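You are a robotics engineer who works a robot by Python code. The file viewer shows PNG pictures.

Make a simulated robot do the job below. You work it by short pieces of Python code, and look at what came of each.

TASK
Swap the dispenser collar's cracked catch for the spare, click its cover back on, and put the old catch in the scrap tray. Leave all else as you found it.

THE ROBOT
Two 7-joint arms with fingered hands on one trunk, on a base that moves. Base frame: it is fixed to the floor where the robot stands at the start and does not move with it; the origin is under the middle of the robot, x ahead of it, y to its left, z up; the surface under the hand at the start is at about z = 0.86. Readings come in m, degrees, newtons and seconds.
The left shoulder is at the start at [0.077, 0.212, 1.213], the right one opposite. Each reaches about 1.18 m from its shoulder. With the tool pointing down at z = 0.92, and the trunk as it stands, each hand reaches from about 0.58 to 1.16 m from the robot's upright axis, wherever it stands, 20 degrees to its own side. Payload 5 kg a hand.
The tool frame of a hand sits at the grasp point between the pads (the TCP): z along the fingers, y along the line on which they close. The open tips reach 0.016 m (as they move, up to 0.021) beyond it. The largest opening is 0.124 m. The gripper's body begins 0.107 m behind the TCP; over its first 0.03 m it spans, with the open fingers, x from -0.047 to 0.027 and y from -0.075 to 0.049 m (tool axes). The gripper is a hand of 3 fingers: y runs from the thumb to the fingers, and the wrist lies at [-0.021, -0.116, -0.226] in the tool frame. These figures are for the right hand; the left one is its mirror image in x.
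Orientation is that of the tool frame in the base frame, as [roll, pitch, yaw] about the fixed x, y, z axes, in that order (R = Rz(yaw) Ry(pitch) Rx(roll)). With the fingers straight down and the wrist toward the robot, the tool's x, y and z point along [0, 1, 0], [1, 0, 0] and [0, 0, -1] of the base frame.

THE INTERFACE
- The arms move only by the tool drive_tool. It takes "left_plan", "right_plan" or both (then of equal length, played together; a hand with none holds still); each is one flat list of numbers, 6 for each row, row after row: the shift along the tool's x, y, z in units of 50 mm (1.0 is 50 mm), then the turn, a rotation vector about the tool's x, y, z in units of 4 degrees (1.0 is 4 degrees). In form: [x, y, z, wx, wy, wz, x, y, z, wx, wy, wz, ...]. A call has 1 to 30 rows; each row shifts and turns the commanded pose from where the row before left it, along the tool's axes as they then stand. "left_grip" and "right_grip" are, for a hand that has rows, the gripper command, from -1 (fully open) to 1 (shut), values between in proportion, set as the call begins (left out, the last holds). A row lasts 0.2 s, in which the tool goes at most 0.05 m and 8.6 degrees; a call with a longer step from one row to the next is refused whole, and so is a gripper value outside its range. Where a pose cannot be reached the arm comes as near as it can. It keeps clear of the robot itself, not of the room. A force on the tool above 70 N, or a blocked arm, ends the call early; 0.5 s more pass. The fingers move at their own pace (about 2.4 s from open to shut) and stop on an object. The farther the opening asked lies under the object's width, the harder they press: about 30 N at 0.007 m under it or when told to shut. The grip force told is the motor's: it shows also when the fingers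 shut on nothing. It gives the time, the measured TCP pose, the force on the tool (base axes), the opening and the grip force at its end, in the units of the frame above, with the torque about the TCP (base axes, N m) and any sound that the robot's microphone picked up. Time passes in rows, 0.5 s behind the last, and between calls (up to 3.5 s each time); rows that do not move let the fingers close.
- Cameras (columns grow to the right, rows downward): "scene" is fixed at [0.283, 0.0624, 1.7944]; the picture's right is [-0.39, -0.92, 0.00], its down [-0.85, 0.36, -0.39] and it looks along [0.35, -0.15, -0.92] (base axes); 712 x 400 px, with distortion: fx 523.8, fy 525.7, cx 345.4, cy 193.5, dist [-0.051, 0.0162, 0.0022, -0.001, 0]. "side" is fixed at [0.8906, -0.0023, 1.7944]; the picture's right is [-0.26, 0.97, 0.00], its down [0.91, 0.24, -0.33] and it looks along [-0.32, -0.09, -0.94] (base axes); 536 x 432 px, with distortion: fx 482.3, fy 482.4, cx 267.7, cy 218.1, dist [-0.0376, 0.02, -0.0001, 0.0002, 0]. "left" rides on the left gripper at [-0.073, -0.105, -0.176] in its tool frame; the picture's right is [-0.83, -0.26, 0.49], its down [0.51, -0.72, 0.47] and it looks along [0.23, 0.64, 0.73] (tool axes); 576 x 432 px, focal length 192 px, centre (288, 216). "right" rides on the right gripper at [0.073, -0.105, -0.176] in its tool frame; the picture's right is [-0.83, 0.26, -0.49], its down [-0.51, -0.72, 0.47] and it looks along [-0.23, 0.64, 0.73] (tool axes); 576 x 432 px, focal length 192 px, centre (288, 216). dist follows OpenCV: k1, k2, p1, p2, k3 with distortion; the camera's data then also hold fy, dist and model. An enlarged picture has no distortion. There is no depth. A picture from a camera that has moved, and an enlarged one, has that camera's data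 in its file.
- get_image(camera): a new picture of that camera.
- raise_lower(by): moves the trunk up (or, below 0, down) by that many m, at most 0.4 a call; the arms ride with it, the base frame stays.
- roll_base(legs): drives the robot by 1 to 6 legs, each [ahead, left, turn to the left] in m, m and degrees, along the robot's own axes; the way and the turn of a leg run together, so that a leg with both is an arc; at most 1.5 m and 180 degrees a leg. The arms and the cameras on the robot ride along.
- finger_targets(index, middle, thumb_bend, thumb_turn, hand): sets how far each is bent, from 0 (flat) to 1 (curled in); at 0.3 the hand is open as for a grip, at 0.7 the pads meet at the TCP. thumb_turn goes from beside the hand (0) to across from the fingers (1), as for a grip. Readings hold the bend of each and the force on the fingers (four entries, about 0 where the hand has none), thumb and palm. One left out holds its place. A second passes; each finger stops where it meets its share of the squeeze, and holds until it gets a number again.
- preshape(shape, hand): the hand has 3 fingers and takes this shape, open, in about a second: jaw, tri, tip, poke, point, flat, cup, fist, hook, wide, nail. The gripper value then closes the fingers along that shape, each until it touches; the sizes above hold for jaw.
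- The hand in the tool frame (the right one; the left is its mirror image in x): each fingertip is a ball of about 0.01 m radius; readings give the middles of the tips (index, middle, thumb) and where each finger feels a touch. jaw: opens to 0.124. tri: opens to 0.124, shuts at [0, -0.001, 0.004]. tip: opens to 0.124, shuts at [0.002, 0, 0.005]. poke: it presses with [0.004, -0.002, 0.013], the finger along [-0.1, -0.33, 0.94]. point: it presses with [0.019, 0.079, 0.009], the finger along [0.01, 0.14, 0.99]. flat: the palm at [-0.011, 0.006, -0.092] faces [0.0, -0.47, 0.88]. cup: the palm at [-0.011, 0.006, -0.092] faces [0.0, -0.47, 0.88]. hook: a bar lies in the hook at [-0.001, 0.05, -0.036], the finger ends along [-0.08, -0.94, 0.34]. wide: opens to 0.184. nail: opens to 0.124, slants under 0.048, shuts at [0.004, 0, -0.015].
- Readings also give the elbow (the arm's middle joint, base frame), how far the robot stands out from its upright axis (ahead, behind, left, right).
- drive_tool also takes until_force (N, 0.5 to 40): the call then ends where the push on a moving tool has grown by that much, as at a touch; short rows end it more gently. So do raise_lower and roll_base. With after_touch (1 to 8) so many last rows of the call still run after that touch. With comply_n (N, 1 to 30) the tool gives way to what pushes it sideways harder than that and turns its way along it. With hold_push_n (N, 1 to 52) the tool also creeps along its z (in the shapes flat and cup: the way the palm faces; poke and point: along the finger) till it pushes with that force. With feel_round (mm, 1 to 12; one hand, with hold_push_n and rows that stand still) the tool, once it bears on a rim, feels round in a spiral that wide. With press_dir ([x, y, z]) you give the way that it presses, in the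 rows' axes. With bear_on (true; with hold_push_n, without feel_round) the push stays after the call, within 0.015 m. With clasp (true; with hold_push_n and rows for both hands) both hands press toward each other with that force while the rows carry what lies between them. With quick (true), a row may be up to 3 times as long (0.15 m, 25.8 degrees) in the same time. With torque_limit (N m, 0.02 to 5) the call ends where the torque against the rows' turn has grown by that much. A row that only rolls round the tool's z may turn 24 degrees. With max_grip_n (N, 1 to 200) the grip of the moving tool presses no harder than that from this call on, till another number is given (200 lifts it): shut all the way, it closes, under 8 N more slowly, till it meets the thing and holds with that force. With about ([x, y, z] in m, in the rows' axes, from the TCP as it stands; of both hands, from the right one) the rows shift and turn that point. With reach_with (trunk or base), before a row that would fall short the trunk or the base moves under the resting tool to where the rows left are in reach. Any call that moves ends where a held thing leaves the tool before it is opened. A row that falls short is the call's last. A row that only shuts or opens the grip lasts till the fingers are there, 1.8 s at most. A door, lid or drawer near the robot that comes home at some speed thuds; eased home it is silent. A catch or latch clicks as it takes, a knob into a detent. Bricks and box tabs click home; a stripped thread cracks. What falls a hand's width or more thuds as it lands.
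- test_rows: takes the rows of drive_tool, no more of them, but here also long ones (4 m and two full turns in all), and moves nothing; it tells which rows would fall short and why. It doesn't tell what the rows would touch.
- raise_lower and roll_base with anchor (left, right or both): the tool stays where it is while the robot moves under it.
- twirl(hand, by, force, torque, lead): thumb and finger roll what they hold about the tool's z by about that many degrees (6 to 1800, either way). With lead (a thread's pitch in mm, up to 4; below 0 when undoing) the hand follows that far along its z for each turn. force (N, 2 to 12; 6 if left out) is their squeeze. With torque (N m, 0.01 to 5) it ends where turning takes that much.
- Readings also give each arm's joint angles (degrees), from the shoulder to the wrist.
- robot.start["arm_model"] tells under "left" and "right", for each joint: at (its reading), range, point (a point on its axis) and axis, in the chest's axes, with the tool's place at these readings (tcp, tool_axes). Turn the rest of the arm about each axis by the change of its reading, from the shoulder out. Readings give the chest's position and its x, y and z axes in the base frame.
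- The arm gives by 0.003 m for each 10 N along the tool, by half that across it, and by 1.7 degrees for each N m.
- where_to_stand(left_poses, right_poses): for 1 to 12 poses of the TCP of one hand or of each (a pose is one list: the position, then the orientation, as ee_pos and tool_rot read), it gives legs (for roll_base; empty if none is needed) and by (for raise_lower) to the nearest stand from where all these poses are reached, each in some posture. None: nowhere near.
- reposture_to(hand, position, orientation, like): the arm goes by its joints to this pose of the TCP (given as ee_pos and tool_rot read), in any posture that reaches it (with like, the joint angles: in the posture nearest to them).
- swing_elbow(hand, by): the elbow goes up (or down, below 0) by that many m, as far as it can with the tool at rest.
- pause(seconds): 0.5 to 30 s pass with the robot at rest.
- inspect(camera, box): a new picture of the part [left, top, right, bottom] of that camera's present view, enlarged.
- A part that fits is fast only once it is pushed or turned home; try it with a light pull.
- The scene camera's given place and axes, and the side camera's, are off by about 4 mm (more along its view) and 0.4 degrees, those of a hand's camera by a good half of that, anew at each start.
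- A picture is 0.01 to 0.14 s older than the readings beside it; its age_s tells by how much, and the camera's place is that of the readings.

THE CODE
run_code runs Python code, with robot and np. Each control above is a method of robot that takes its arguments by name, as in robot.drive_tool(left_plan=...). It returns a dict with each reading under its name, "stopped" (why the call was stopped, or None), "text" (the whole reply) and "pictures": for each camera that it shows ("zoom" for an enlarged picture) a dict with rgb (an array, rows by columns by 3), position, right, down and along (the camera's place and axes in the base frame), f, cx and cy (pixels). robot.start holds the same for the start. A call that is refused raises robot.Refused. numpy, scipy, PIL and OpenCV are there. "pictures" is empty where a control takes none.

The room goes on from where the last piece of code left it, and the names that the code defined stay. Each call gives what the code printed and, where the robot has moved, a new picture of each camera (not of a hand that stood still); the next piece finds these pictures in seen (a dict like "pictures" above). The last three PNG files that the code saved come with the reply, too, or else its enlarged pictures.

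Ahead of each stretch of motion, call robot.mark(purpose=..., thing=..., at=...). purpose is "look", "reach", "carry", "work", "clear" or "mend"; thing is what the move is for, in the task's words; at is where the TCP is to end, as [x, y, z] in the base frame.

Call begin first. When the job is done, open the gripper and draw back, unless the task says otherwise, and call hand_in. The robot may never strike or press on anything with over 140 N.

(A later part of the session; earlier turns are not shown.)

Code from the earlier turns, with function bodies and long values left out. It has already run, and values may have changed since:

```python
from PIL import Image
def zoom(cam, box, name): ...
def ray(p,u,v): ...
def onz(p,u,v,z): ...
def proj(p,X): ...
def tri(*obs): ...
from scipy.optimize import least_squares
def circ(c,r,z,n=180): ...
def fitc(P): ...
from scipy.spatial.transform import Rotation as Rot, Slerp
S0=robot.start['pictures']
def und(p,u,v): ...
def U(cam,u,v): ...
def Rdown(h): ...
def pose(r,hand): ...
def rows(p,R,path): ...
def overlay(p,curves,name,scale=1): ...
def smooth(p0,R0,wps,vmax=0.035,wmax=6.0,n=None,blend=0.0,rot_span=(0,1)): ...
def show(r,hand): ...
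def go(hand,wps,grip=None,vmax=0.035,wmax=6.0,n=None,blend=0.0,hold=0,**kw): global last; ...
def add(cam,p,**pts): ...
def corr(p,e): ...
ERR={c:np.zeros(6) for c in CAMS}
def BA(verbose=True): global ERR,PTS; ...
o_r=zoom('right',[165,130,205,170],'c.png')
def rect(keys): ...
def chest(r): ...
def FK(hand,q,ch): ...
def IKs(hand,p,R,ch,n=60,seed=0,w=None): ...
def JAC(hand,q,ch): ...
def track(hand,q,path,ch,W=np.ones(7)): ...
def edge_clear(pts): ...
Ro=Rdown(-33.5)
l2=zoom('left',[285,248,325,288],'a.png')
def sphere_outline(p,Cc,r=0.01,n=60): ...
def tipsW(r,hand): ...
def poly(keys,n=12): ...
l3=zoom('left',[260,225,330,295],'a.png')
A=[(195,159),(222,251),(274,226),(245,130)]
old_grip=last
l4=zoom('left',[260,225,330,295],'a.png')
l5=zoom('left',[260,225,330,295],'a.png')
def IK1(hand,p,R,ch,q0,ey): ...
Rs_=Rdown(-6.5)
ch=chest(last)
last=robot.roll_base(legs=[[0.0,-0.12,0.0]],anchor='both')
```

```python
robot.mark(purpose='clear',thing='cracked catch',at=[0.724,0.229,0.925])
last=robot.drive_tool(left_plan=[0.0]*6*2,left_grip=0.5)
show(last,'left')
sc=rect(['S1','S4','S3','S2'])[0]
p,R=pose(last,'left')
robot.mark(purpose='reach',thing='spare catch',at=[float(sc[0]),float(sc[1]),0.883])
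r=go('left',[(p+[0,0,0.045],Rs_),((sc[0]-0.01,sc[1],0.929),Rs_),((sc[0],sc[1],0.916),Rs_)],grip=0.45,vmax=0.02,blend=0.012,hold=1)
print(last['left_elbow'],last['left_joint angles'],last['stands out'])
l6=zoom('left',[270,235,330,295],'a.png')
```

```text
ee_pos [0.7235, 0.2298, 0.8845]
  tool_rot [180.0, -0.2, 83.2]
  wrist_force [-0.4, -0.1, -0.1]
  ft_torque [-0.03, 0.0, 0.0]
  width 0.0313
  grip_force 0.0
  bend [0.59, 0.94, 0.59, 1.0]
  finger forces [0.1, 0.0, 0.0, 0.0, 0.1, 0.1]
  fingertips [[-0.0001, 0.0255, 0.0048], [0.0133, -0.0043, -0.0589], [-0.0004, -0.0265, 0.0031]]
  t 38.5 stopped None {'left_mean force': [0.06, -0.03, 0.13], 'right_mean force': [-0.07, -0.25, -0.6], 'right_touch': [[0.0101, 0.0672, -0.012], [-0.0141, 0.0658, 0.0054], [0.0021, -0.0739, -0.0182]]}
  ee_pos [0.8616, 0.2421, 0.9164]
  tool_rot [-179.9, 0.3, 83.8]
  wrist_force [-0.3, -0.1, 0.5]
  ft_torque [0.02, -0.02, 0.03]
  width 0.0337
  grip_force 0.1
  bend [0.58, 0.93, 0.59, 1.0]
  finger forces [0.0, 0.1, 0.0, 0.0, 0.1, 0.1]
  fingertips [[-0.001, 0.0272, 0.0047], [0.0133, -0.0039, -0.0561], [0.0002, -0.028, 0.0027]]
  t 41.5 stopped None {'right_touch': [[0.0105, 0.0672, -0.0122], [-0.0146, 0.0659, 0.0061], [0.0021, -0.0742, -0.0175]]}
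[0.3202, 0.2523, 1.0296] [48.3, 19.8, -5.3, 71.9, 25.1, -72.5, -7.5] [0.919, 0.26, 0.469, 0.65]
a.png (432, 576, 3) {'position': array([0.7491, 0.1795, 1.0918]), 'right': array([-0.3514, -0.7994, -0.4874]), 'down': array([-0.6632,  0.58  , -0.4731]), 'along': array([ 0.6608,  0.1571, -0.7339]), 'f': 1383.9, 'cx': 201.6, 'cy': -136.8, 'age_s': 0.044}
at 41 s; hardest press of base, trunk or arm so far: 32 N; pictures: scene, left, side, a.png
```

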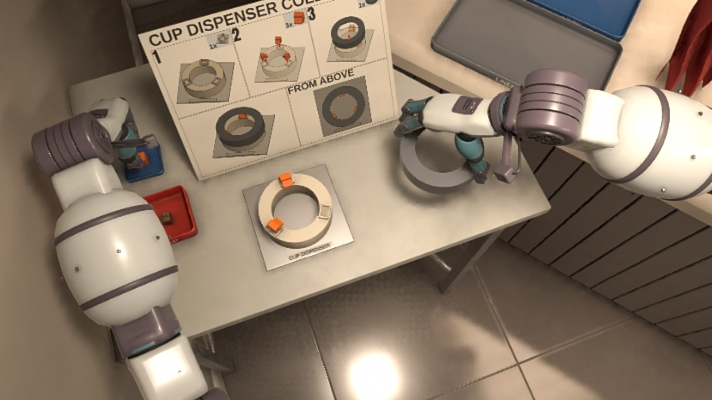

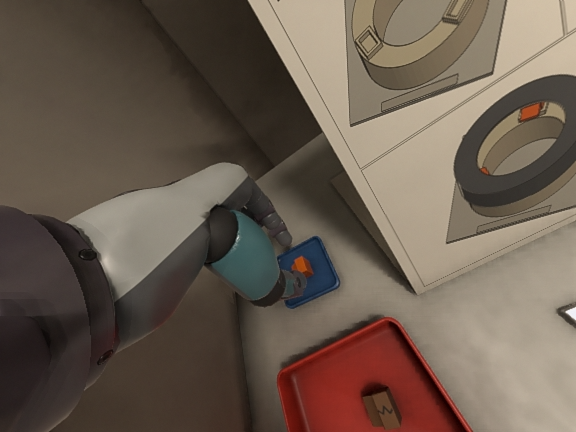

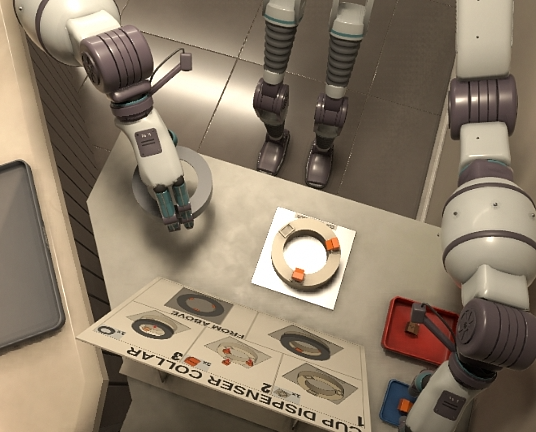

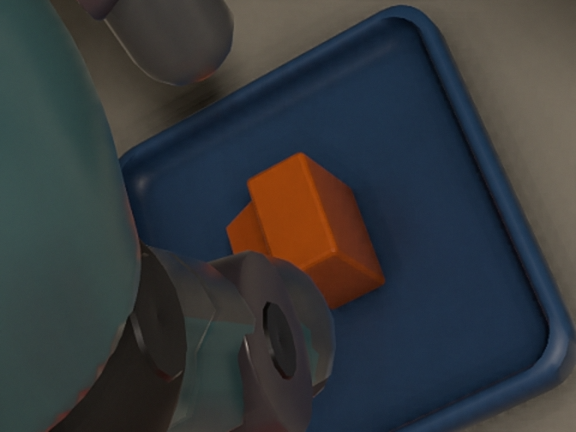

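```python
def cam_in_tool(hand):
    p,R=pose(robot.start,hand);c=S0[hand]
    return dict(position=R.T@(c['position']-p),right=R.T@c['right'],down=R.T@c['down'],along=R.T@c['along'])
CT={h:cam_in_tool(h) for h in ['left','right']}
print(CT)
for pic,rr in [(l6,last),(l4,old_grip)]:
    p,R=pose(rr,'left');print(R.T@(pic['position']-p),R.T@pic['along'])
def tpic(pic,hand):
    q=dict(pic);q.update(CT[hand]);return corr(q,ERR[hand])
q=tpic(l6,'left')
for zt in [0.031,0.032,0.033]:
    a,b,c_=[onz(q,*u,zt) for u in [(247,181),(302,152),(337,251)]]
    print(zt,(a+c_)/2,np.linalg.norm(a-b),np.linalg.norm(b-c_),np.degrees(np.arctan2((b-c_)[0],(b-c_)[1])))
# old catch as held, in the tool frame
q=tpic(l3,'left');X=np.array([onz(q,*a,-0.001) for a in A]);print('old before closing',X.mean(0))
q=tpic(l5,'left');print('old held far edge',onz(q,204,161,-0.001),onz(q,256,137,-0.001))
sdz=zoom('side',[385,385,430,425],'a.png')
```

```text
{'left': {'position': array([-0.074 , -0.105 , -0.1758]), 'right': array([-0.8306, -0.2629,  0.4908]), 'down': array([ 0.5065, -0.723 ,  0.4697]), 'along': array([0.2315, 0.6388, 0.7338])}, 'right': {'position': array([ 0.0718, -0.1041, -0.1764]), 'right': array([-0.8306,  0.261 , -0.4919]), 'down': array([-0.5071, -0.7198,  0.4742]), 'along': array([-0.2302,  0.6432,  0.7302])}}
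[-0.0753 -0.1054 -0.1748] [0.2314 0.6412 0.7316]
[-0.0715 -0.1042 -0.1756] [0.2351 0.6409 0.7307]
0.031 [-0.0009 -0.0015  0.031 ] 0.01132105575158266 0.018971305042991486 -0.3112362936308555
0.032 [-0.0005 -0.001   0.032 ] 0.011375464991245665 0.019062481546795917 -0.3112362936308935
0.033 [-0.0002 -0.0005  0.033 ] 0.011429874230908669 0.019153658050600316 -0.3112362936308901
old before closing [ 0.0004  0.0002 -0.001 ]
old held far edge [ 0.0044  0.0086 -0.001 ] [-0.0069  0.0076 -0.001 ]
a.png (434, 536, 3) {'position': array([ 0.8906, -0.0023,  1.7944]), 'right': array([-0.2568,  0.9665,  0.    ]), 'down': array([ 0.912 ,  0.2423, -0.3311]), 'along': array([-0.32  , -0.085 , -0.9436]), 'f': 5116.2, 'cx': -1227.0, 'cy': -1781.5, 'age_s': 0.038}
at 41 s; hardest press of base, trunk or arm so far: 32 N; pictures: a.png
```

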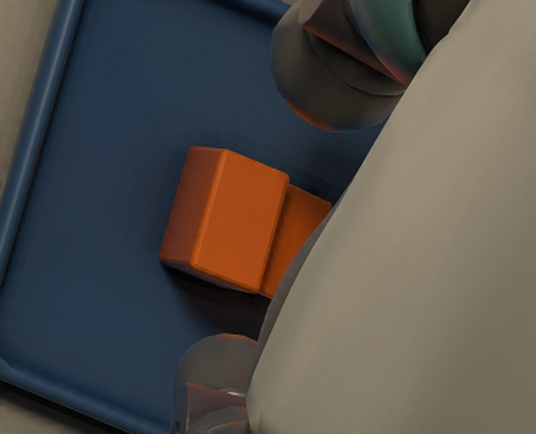

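```python
CT['left']['position']=np.array([-0.073,-0.105,-0.176]);CT['right']['position']=np.array([0.073,-0.105,-0.176])
def rel(hand,d,n,rot=(0,0,0),hold=0,**kw):
    """eased relative move in tool axes (m, deg)"""
    global last
    w=np.sin(np.pi*(np.arange(n)+0.5)/n);w/=w.sum()
    pl=[]
    for k in w: pl+=list(np.array(d)*k/0.05)+list(np.array(rot)*k/4)
    last=robot.drive_tool(**{hand+'_plan':[float(x) for x in pl]+[0.0]*6*hold},**kw)
    show(last,hand);return last
rel('left',[0.0012,0.0005,0.0328],6,left_grip=0.53)
l7=zoom('left',[260,225,330,295],'a.png')
```

```text
ee_pos [0.8623, 0.2419, 0.8829]
  tool_rot [-179.9, 0.3, 83.8]
  wrist_force [0.6, 0.6, 0.7]
  ft_torque [0.02, -0.03, -0.04]
  width 0.0274
  grip_force 0.2
  bend [0.6, 0.93, 0.61, 1.0]
  finger forces [0.1, 0.0, 0.1, 0.0, 0.0, 0.1]
  fingertips [[-0.001, 0.0242, 0.0048], [0.0133, -0.0039, -0.0561], [0.0006, -0.0258, 0.0038]]
  t 43.0 stopped None {'right_touch': [[0.0097, 0.0668, -0.0129], [-0.0134, 0.0659, 0.006], [0.0022, -0.0738, -0.0179]]}
a.png (432, 576, 3) {'position': array([0.749 , 0.1799, 1.0596]), 'right': array([-0.3509, -0.7998, -0.487 ]), 'down': array([-0.664 ,  0.5793, -0.4729]), 'along': array([ 0.6603,  0.1573, -0.7343]), 'f': 1186.2, 'cx': 244.8, 'cy': -55.5, 'age_s': 0.05}
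at 43 s; hardest press of base, trunk or arm so far: 32 N; pictures: scene, left, side, a.png
```

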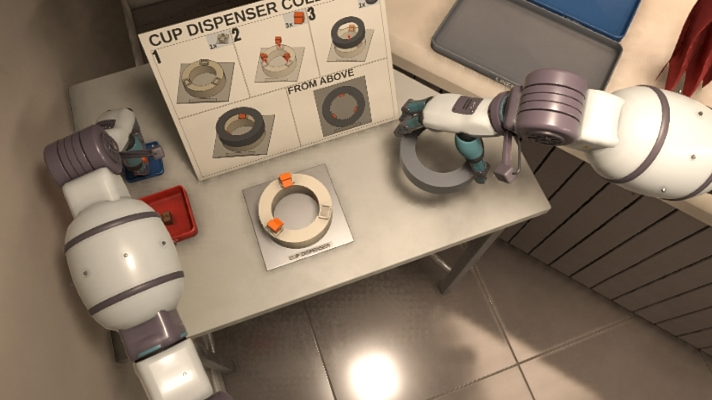

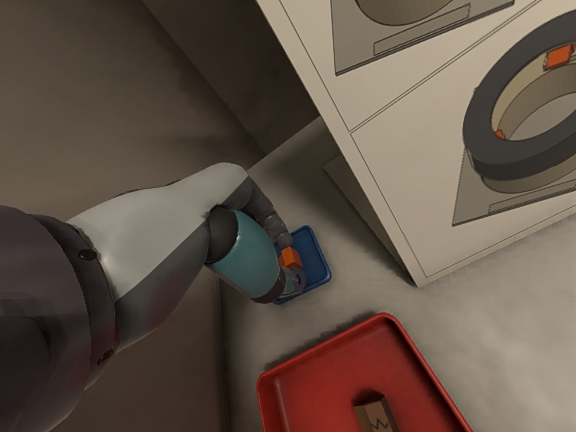

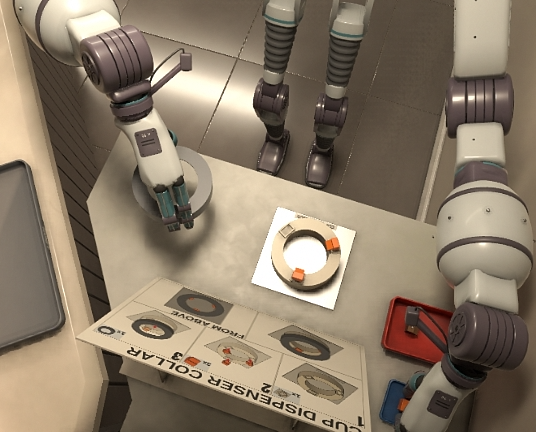

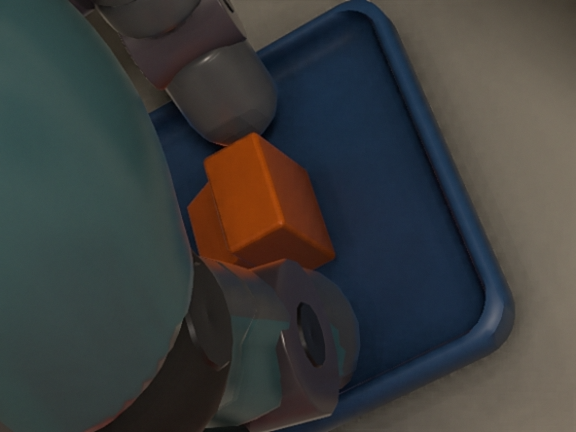

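```python
last=robot.drive_tool(left_plan=[0.0]*6*4,left_grip=1.0,max_grip_n=12)
show(last,'left')
l8=zoom('left',[270,238,315,283],'a.png')
```

```text
ee_pos [0.8623, 0.242, 0.8828]
  tool_rot [-179.9, 0.3, 83.8]
  wrist_force [-0.2, -0.1, -0.5]
  ft_torque [-0.03, -0.01, 0.01]
  width 0.0143
  grip_force 11.6
  bend [0.64, 0.99, 0.65, 1.0]
  finger forces [10.9, 0.0, 0.1, 0.0, 10.8, 0.0]
  fingertips [[-0.0022, 0.0174, 0.005], [0.0136, -0.0047, -0.0684], [0.0003, -0.0182, 0.0032]]
  t 44.6 stopped None {'left_mean force': [0.05, 0.2, 0.07], 'left_touch': [[-0.002, 0.0111, 0.0048], None, [-0.0002, -0.0096, 0.004]], 'right_mean force': [-0.04, 0.02, -0.56], 'right_touch': [[0.009, 0.0677, -0.0123], [-0.0135, 0.067, 0.0062], [0.0023, -0.0746, -0.0179]]}
a.png (432, 576, 3) {'position': array([0.7489, 0.1799, 1.0595]), 'right': array([-0.3508, -0.7996, -0.4874]), 'down': array([-0.6638,  0.5795, -0.473 ]), 'along': array([ 0.6606,  0.1576, -0.7341]), 'f': 1845.2, 'cx': 244.8, 'cy': -211.2, 'age_s': 0.041}
at 45 s; hardest press of base, trunk or arm so far: 32 N; pictures: scene, left, side, a.png
```

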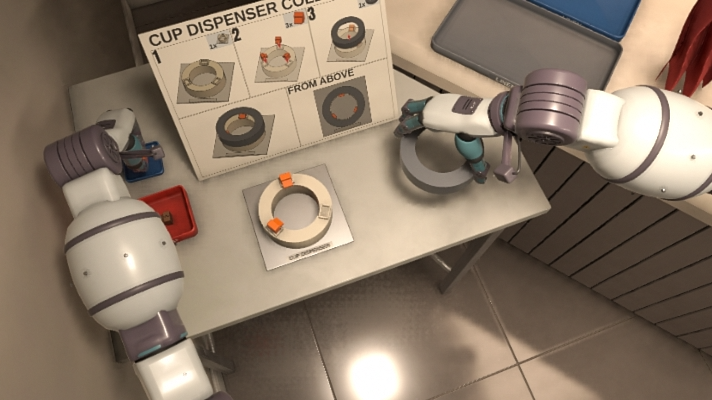

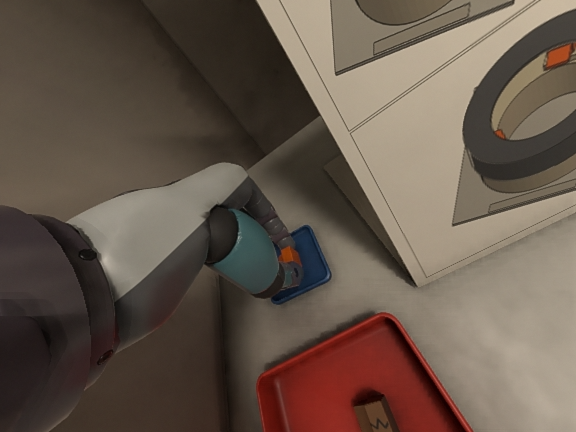

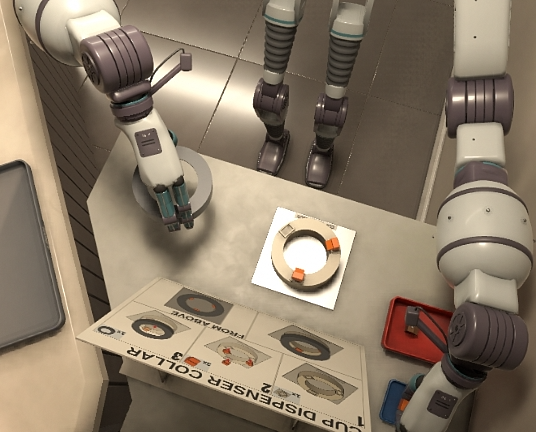

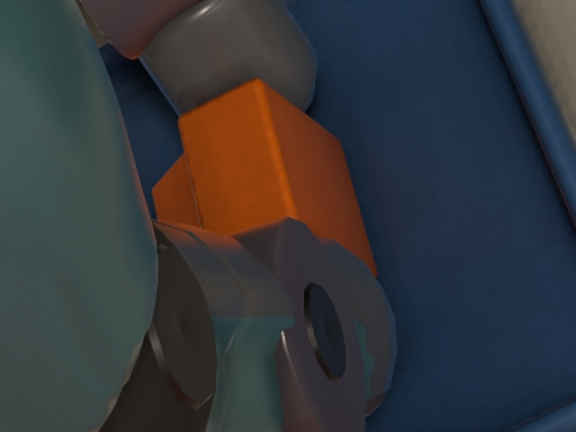

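```python
q=tpic(l8,'left')
a,b,c_=[onz(q,*u,-0.001) for u in [(178,118),(260,79),(294,217)]]
yaw1=np.degrees(np.arctan2((b-c_)[0],(b-c_)[1]));yaw2=np.degrees(np.arctan2(-(a-b)[1],(a-b)[0]))
print(a,b,c_,yaw1,yaw2)
yaw=(2*yaw1+yaw2)/3   # heading of the spare minus heading of the tool
ly=np.array([np.sin(np.radians(yaw)),np.cos(np.radians(yaw)),0])
ctr=(a+b)/2-0.0096*ly;print('centre in tool',ctr,'yaw',yaw)
Ri=Rdown(-33.4-yaw)
kc=rect(['K1','K2','K3','K4'])[0]
tgt=np.r_[kc[:2],0.945]-Ri@np.r_[ctr[:2],0]
p,R=pose(last,'left');ch=chest(last)
wps=[(p+[0,0,0.05],R),((0.74,0.21,0.965),Rdown(-12)),(np.r_[tgt[:2],0.97]+[0.004,0.012,0],Ri),(tgt,Ri)]
o=track('left',last['left_joint angles'],smooth(p,R,wps,vmax=0.025,blend=0.018),ch);print('pred',np.round(o[-1][0]),o[-1][1][3],max(x[1][3][1] for x in o),len(o))
robot.mark(purpose='carry',thing='spare catch',at=[float(tgt[0]),float(tgt[1]),0.924])
r=go('left',wps,vmax=0.025,blend=0.018,hold=1)
print(tgt,last['left_elbow'],last['left_joint angles'],last['stands out'])
l9=zoom('left',[272,238,327,293],'a.png')
r9=zoom('right',[155,112,215,172],'b.png')
```

```text
[ 0.0056  0.0099 -0.001 ] [-0.0059  0.009  -0.001 ] [-0.0046 -0.009  -0.001 ] -3.870735771039734 -4.344560653212135
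centre in tool [ 0.0005 -0.0001 -0.001 ] yaw -4.028677398430534
pred [ 27.  14. -18. 118.  24. -90.  -0.] [0.1839 0.1998 0.9285] 0.2797450232960931 26
  ee_pos [0.6054, -0.0444, 0.9439]
  tool_rot [179.8, 0.0, 60.5]
  wrist_force [-0.2, -0.1, -0.1]
  ft_torque [0.01, -0.01, 0.02]
  width 0.0144
  grip_force 11.6
  bend [0.64, 1.0, 0.65, 1.0]
  finger forces [10.9, 0.0, 0.1, 0.0, 10.9, 0.0]
  fingertips [[-0.0022, 0.0174, 0.005], [0.0124, -0.0029, -0.0713], [0.0003, -0.0182, 0.0032]]
  t 50.1 stopped None {'left_touch': [[-0.0024, 0.0097, 0.0047], None, [-0.0009, -0.0093, 0.0042]], 'right_touch': [[0.0099, 0.0679, -0.0116], [-0.014, 0.0655, 0.0054], [0.0024, -0.0747, -0.0176]]}
[ 0.6059 -0.0424  0.945 ] [0.1818, 0.1956, 0.9251] [26.9, 13.8, -18.2, 117.6, 23.4, -90.2, -0.8] [0.696, 0.26, 0.394, 0.65]
a.png (432, 576, 3) {'position': array([ 0.4786, -0.0561,  1.118 ]), 'right': array([-0.6359, -0.5944, -0.4923]), 'down': array([-0.3776,  0.7959, -0.4732]), 'along': array([ 0.673 , -0.115 , -0.7306]), 'f': 1509.7, 'cx': 197.7, 'cy': -172.8, 'age_s': 0.032}
b.png (432, 576, 3) {'position': array([ 0.4735, -0.2474,  1.1621]), 'right': array([ 0.6415, -0.5869,  0.494 ]), 'down': array([-0.3679, -0.8004, -0.4733]), 'along': array([ 0.6732,  0.1219, -0.7293]), 'f': 1383.9, 'cx': 1029.6, 'cy': 748.8, 'age_s': 0.042}
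at 50 s; hardest press of base, trunk or arm so far: 32 N; pictures: scene, left, side, a.png, b.png
```

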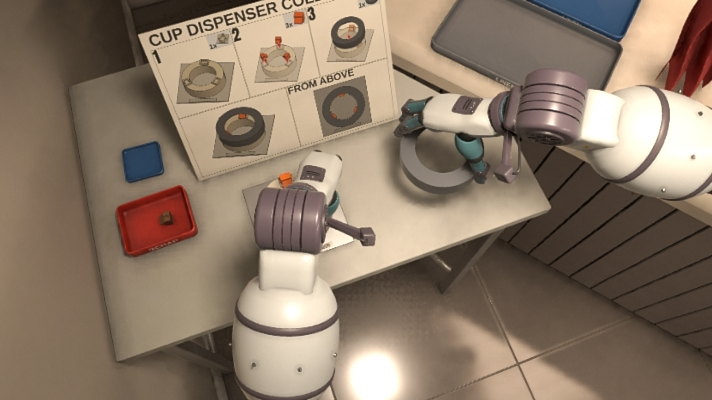

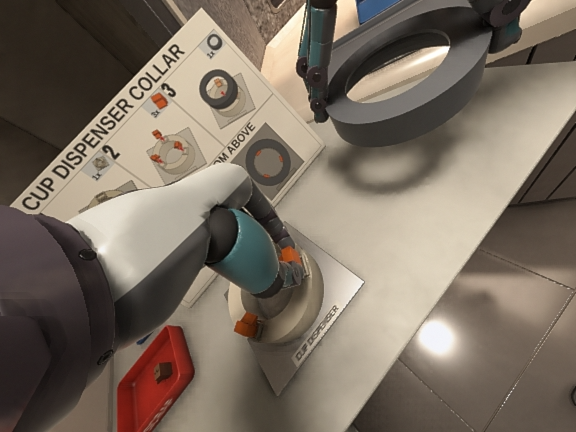

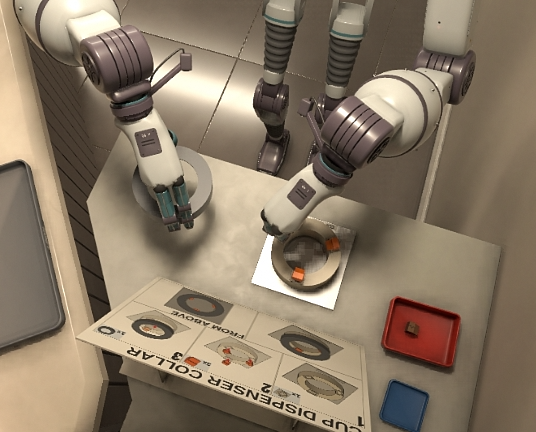

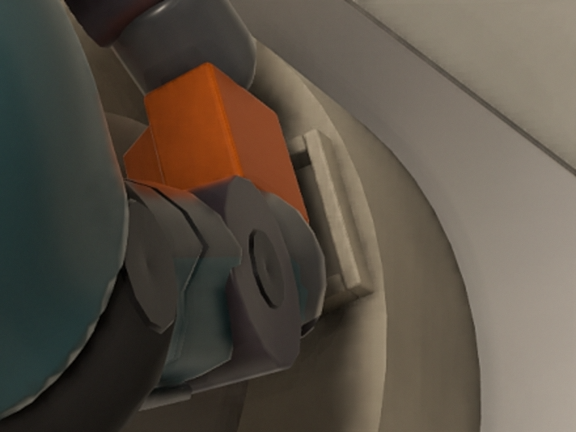

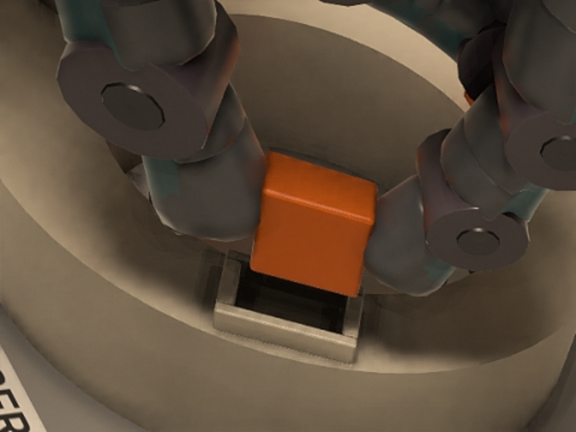

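```python
l10=zoom('left',[276,243,324,283],'a.png')
r10=zoom('right',[170,130,206,166],'b.png')
for nm in ['a.png','b.png']:
    im=Image.open(nm);im.resize((im.width*2,im.height*2),Image.LANCZOS).save(nm)
```

```text
a.png (432, 576, 3) {'position': array([ 0.4786, -0.0561,  1.118 ]), 'right': array([-0.6359, -0.5944, -0.4923]), 'down': array([-0.3776,  0.7959, -0.4732]), 'along': array([ 0.673 , -0.115 , -0.7306]), 'f': 2075.9, 'cx': 158.4, 'cy': -291.6, 'age_s': 0.032}
b.png (432, 576, 3) {'position': array([ 0.4735, -0.2474,  1.1621]), 'right': array([ 0.6415, -0.5869,  0.494 ]), 'down': array([-0.3679, -0.8004, -0.4733]), 'along': array([ 0.6732,  0.1219, -0.7293]), 'f': 2306.6, 'cx': 1488.0, 'cy': 1032.0, 'age_s': 0.042}
at 50 s; hardest press of base, trunk or arm so far: 32 N; pictures: a.png, b.png
```

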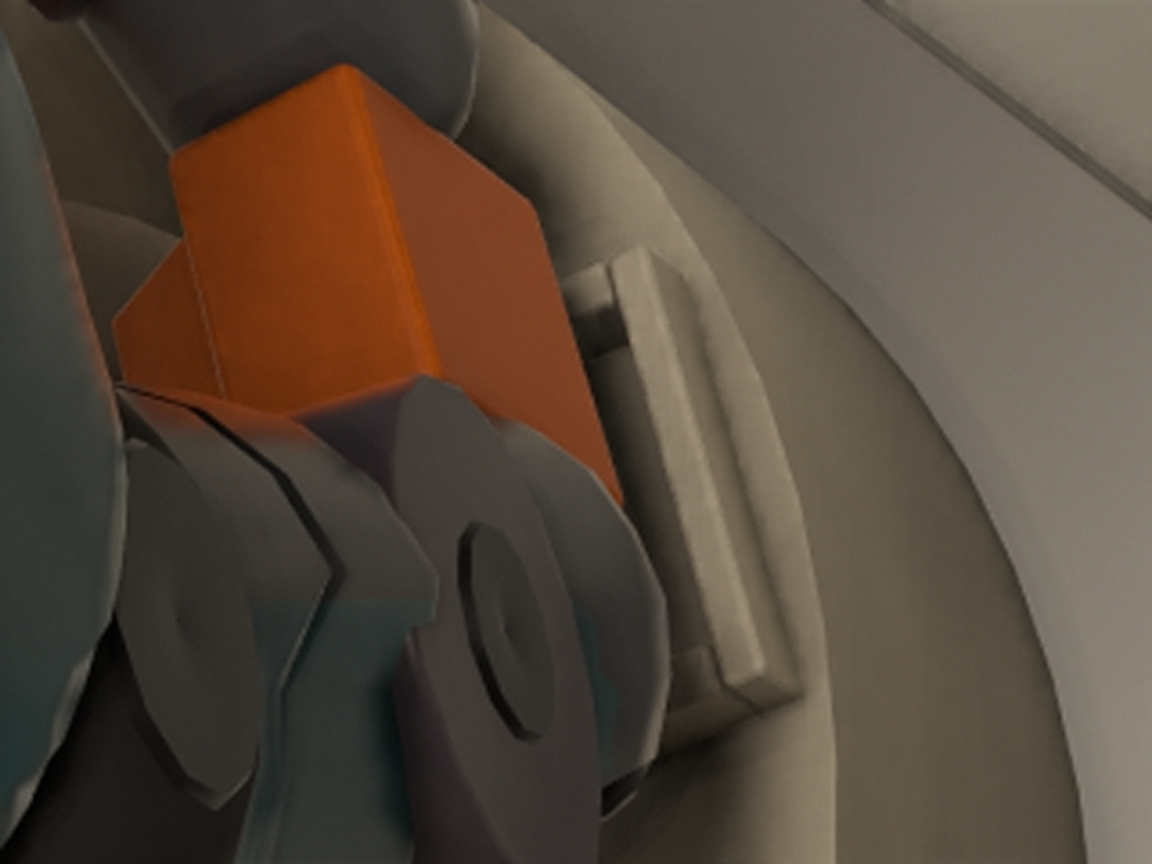

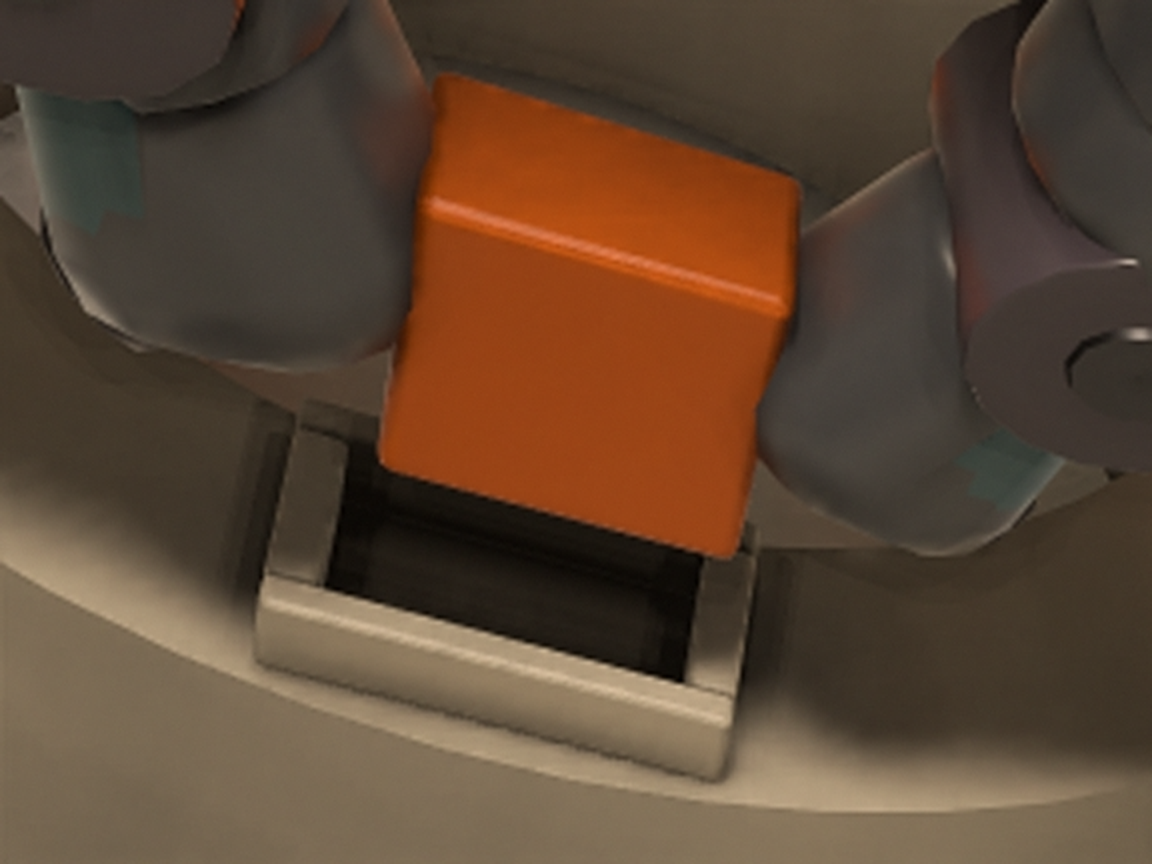

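```python
Rk=Rdown(-33.4); kc=rect(['K1','K2','K3','K4'])[0]   # pocket frame: x inward, y along, z down; origin at wall top
def KP(name):
    sx={'1':1,'2':1,'3':-1,'4':-1}[name[1]];sy={'1':1,'2':-1,'3':-1,'4':1}[name[1]]
    return np.array([sx*0.0092,sy*0.01335,0.006 if name.endswith('b') else 0.0])
def SP(name,H):
    sx={'1':1,'4':1,'2':-1,'3':-1}[name[1]];sy={'1':1,'2':1,'3':-1,'4':-1}[name[1]]
    return np.array([sx*0.00575,sy*0.0097,0.0 if name[0]=='B' else -H])   # origin at the bottom's middle
def fit_spare(views,H=0.021):
    def f(x):
        res=[];Rs=Rot.from_rotvec(x[3:6]).as_matrix()
        for i,(pic,cam,pts) in enumerate(views):
            e=ERR[cam].copy();e[3:5]+=x[6+2*i:8+2*i];q=corr(pic,e)
            for n,uv in pts.items():
                X=KP(n) if n[0]=='K' else x[:3]+Rs@SP(n,H)
                res+=list(proj(q,kc+Rk@X)[0]-np.array(uv))
        return np.array(res)
    s=least_squares(f,np.r_[0,0,-0.015,np.zeros(3+2*len(views))],x_scale=1e-3)
    J=s.jac;cov=np.linalg.inv(J.T@J)*np.mean(s.fun**2)
    print('H',H,'bottom middle (mm)',np.round(s.x[:3]*1000,2),'rot (deg)',np.round(np.degrees(s.x[3:6]),1),'rms px',round(np.sqrt(np.mean(s.fun**2)),2),'sd',np.round(np.sqrt(np.diag(cov))[:3]*1000,2),np.round(np.degrees(np.sqrt(np.diag(cov))[3:6]),1))
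    return s.x
h2=lambda d:{k:(v[0]/2-0.25,v[1]/2-0.25) for k,v in d.items()}
V=[(l10,'left',h2(dict(S1=(168,157),S2=(347,62),B2=(534,203),B3=(626,507),K4=(645,245),K3=(765,680),K3b=(803,695),K4b=(686,275)))),
   (r10,'right',h2(dict(S4=(440,72),S1=(802,182),S2=(792,315),S3=(420,205),B3=(379,467),B2=(735,561),K2=(303,398),K3=(259,603),K4=(732,723),K3b=(254,662),K4b=(724,783),K1=(760,525))))]
for H in [0.020,0.021,0.022]: x=fit_spare(V,H)
# the old catch as it sat, for reference
x0=fit_spare([(l2,'left',dict(S1=(193,148),S2=(275,103),S3=(332,255),K4=(345,107),K3=(426,307),K3b=(438,317))),
              (o_r,'right',dict(S1=(378,149),S4=(222,102),S3=(209,158),S2=(367,206),K1=(392,217),K2=(186,162),K3=(166,252),K4=(381,306),K3b=(164,280),K4b=(376,333)))])
```

```text
H 0.02 bottom middle (mm) [ -3.27   1.49 -14.23] rot (deg) [ 1.5 -1.9 -1.9] rms px 1.7 sd [0.19 0.14 0.22] [0.4 0.5 0.5]
H 0.021 bottom middle (mm) [ -2.93   1.61 -13.51] rot (deg) [ 1.1 -0.6 -1.9] rms px 1.44 sd [0.16 0.12 0.18] [0.3 0.4 0.4]
H 0.022 bottom middle (mm) [ -2.56   1.74 -12.79] rot (deg) [ 0.7  0.7 -1.8] rms px 1.96 sd [0.22 0.16 0.25] [0.4 0.5 0.6]
H 0.021 bottom middle (mm) [-0.5   0.18  5.29] rot (deg) [-0.7 -0.9  0.5] rms px 1.58 sd [0.49 0.31 0.24] [0.8 1.2 0.5]
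at 50 s; hardest press of base, trunk or arm so far: 32 N; pictures: none, as the robot has not moved
```

```python
def correct(x,target,n,hand='left',turn=1.0,**kw):
    p,R=pose(last,hand)
    B=kc+Rk@x[:3];Bn=kc+Rk@np.array(target)
    dR=Rk@Rot.from_rotvec(-x[3:6]*turn).as_matrix()@Rk.T
    pn=Bn+dR@(p-B);Rn=dR@R
    d=R.T@(pn-p);w=np.degrees(Rot.from_matrix(R.T@Rn).as_rotvec())
    print('move',d*1000,w)
    return rel(hand,d,n,rot=w,**kw)
x=fit_spare(V,0.021)
robot.mark(purpose='carry',thing='spare catch',at=[0.606,-0.042,0.924])
correct(x,[-0.0002,0.0001,-0.003],4,hold=1)
l11=zoom('left',[276,243,324,283],'a.png')
r11=zoom('right',[170,130,206,166],'b.png')
for nm in ['a.png','b.png']:
    im=Image.open(nm);im.resize((im.width*2,im.height*2),Image.LANCZOS).save(nm)
```

```text
H 0.021 bottom middle (mm) [ -2.93   1.61 -13.51] rot (deg) [ 1.1 -0.6 -1.9] rms px 1.44 sd [0.16 0.12 0.18] [0.3 0.4 0.4]
move [ 2.6578 -1.7758 10.5166] [-1.1567  0.5234  1.8801]
  ee_pos [0.6061, -0.0396, 0.9326]
  tool_rot [178.9, -0.6, 59.1]
  wrist_force [-0.1, 0.3, -0.5]
  ft_torque [0.0, -0.02, 0.01]
  width 0.0144
  grip_force 12.3
  bend [0.64, 1.0, 0.65, 1.0]
  finger forces [11.0, 0.0, 0.0, 0.0, 10.9, 0.0]
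  fingertips [[-0.0022, 0.0174, 0.005], [0.0124, -0.0029, -0.0713], [0.0003, -0.0182, 0.0032]]
  t 51.4 stopped None {'left_touch': [[-0.0025, 0.0103, 0.0045], None, [-0.0007, -0.0096, 0.0048]], 'right_touch': [[0.0104, 0.0665, -0.0119], [-0.0143, 0.0665, 0.0055], [0.002, -0.0739, -0.0175]]}
a.png (432, 576, 3) {'position': array([ 0.4731, -0.0493,  1.1051]), 'right': array([-0.6411, -0.5777, -0.5052]), 'down': array([-0.3474,  0.8054, -0.4801]), 'along': array([ 0.6843, -0.1323, -0.7172]), 'f': 2075.9, 'cx': 158.4, 'cy': -291.6, 'age_s': 0.038}
b.png (432, 576, 3) {'position': array([ 0.4735, -0.2475,  1.1621]), 'right': array([ 0.6415, -0.587 ,  0.494 ]), 'down': array([-0.3679, -0.8004, -0.4733]), 'along': array([ 0.6731,  0.1218, -0.7294]), 'f': 2306.6, 'cx': 1488.0, 'cy': 1032.0, 'age_s': 0.048}
at 51 s; hardest press of base, trunk or arm so far: 32 N; pictures: scene, left, side, a.png, b.png
```

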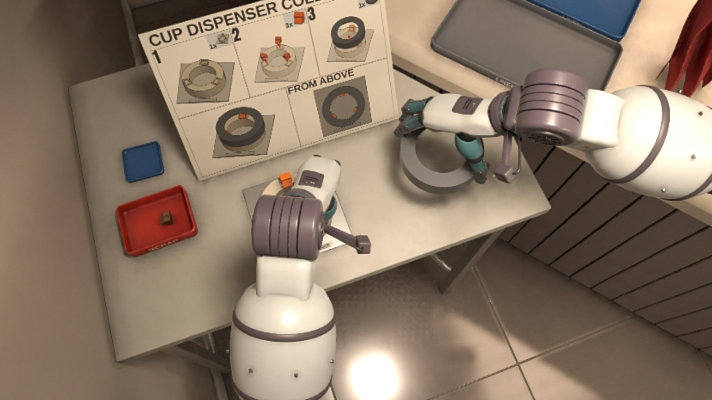

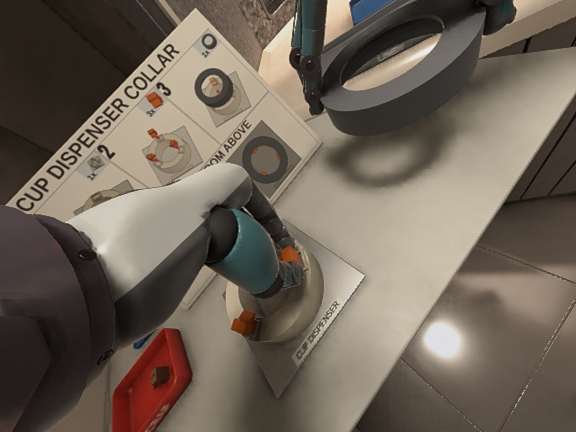

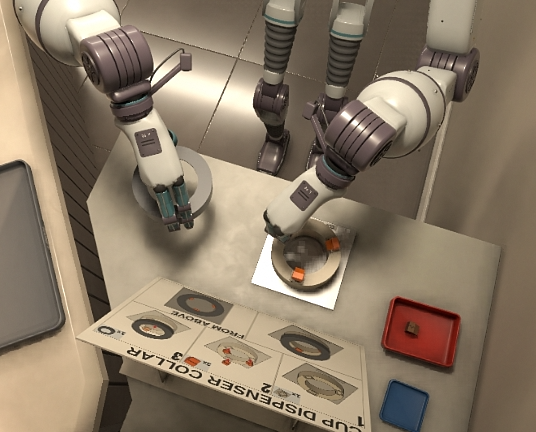

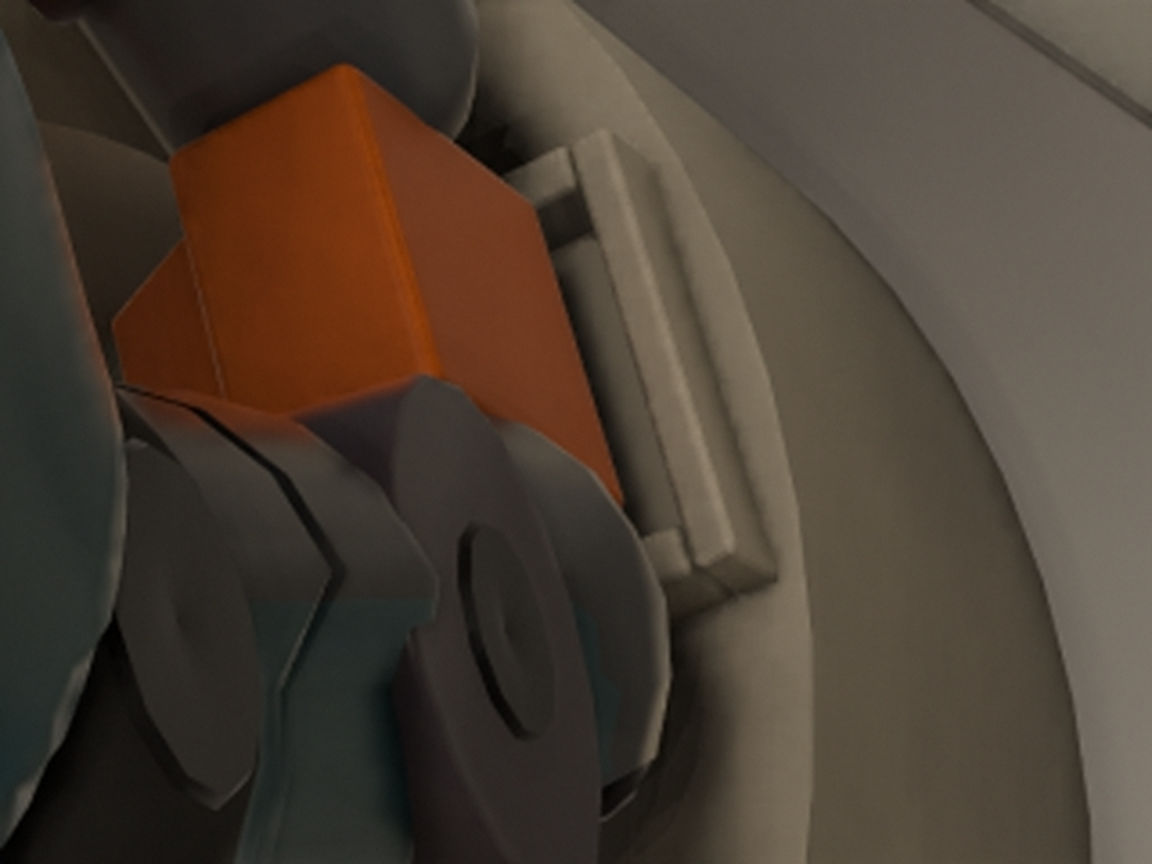

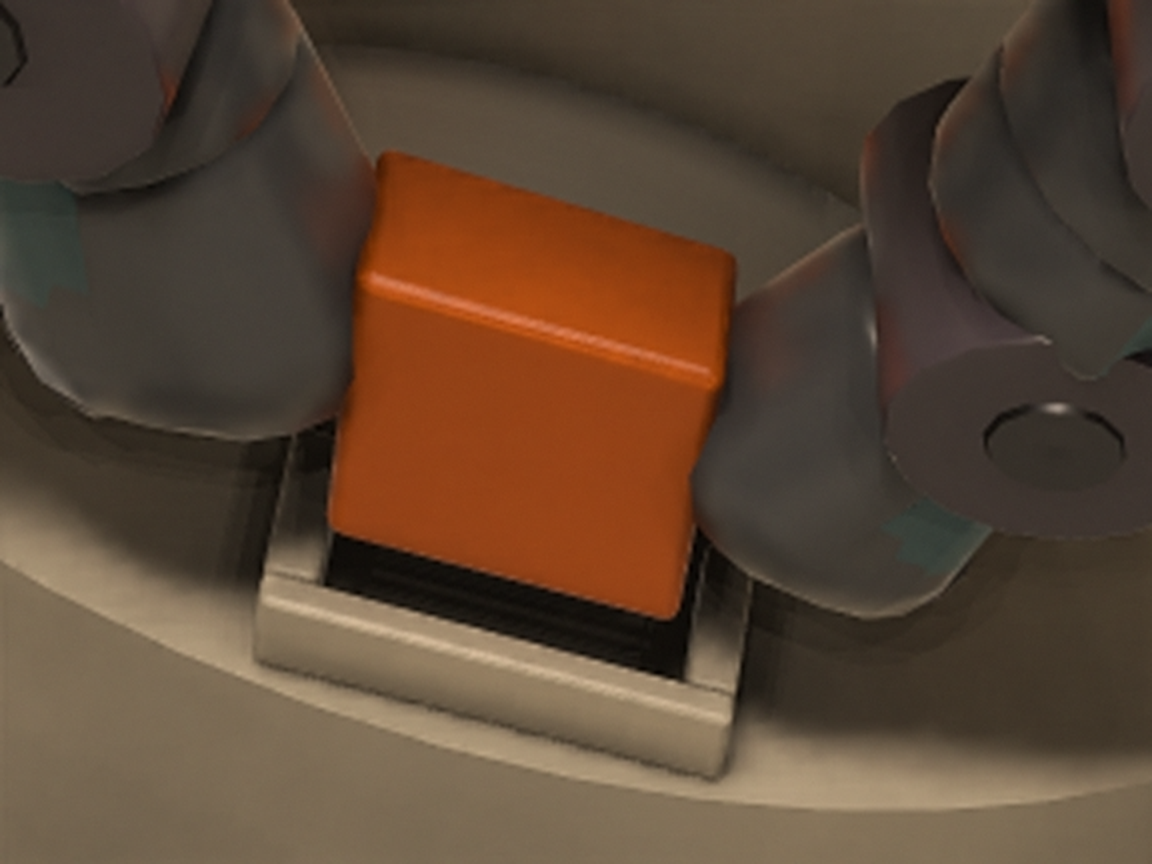

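```python
V=[(l11,'left',h2(dict(S1=(168,157),S2=(347,62),B2=(534,203),B3=(626,507),K4=(606,127),K3=(732,556),K3b=(778,578),K4b=(656,165)))),
   (r11,'right',h2(dict(S4=(383,149),S1=(738,255),S2=(722,387),S3=(358,279),B3=(328,530),B2=(678,622),K3=(259,600),K4=(732,720),K3b=(254,659),K4b=(724,780))))]
for H in [0.0205,0.021]: x=fit_spare(V,H)
```

```text
H 0.0205 bottom middle (mm) [ 0.41 -0.65 -3.55] rot (deg) [ 0.3 -0.5 -0.5] rms px 1.42 sd [0.16 0.12 0.19] [0.3 0.4 0.4]
H 0.021 bottom middle (mm) [ 0.58 -0.58 -3.19] rot (deg) [ 0.1  0.1 -0.5] rms px 1.37 sd [0.15 0.12 0.18] [0.3 0.4 0.4]
at 51 s; hardest press of base, trunk or arm so far: 32 N; pictures: none, as the robot has not moved
```

```python
p,R=pose(last,'left')
d1=R.T@Rk@np.array([-0.0006,0.0006,0.0012]);dn=R.T@np.array([0,0,-0.0012])
pl=list(d1/0.05)+[0,0,0.1]
for k in range(8): pl+=list(dn/0.05*(0.5 if k==0 else 1))+[0,0,0]
robot.mark(purpose='work',thing='spare catch',at=[0.606,-0.041,0.923])
last=robot.drive_tool(left_plan=[float(v) for v in pl],until_force=4)
show(last,'left')
l12=zoom('left',[276,243,324,283],'a.png')
r12=zoom('right',[170,130,206,166],'b.png')
for nm in ['a.png','b.png']:
    im=Image.open(nm);im.resize((im.width*2,im.height*2),Image.LANCZOS).save(nm)
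```

```text
ee_pos [0.6059, -0.0415, 0.9241]
  tool_rot [178.9, -0.4, 58.5]
  wrist_force [-0.1, 0.4, 1.6]
  ft_torque [0.02, 0.02, 0.01]
  width 0.0144
  grip_force 12.0
  bend [0.64, 1.0, 0.65, 1.0]
  finger forces [11.2, 0.1, 0.0, 0.0, 11.3, 0.0]
  fingertips [[-0.0022, 0.0174, 0.005], [0.0124, -0.0029, -0.0713], [0.0003, -0.0182, 0.0032]]
  t 54.0 stopped stopped in row 9 (left hand): the force on the tool changed by as much as was asked; the commanded pose now lies on the row's line, as far along as the tool got {'left_touch': [[-0.0022, 0.01, 0.0053], None, [-0.0009, -0.0096, 0.004]], 'right_touch': [[0.0099, 0.0665, -0.0119], [-0.0145, 0.0657, 0.0054], [0.002, -0.0744, -0.0189]]}
a.png (432, 576, 3) {'position': array([ 0.4735, -0.0477,  1.0975]), 'right': array([-0.645 , -0.5722, -0.5065]), 'down': array([-0.341 ,  0.8086, -0.4794]), 'along': array([ 0.6839, -0.1366, -0.7167]), 'f': 2075.9, 'cx': 158.4, 'cy': -291.6, 'age_s': 0.049}
b.png (432, 576, 3) {'position': array([ 0.4735, -0.2474,  1.1621]), 'right': array([ 0.6415, -0.587 ,  0.4939]), 'down': array([-0.368 , -0.8004, -0.4732]), 'along': array([ 0.6731,  0.1218, -0.7294]), 'f': 2306.6, 'cx': 1488.0, 'cy': 1032.0, 'age_s': 0.026}
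at 54 s; hardest press of base, trunk or arm so far: 32 N; pictures: scene, left, side, a.png, b.png
```

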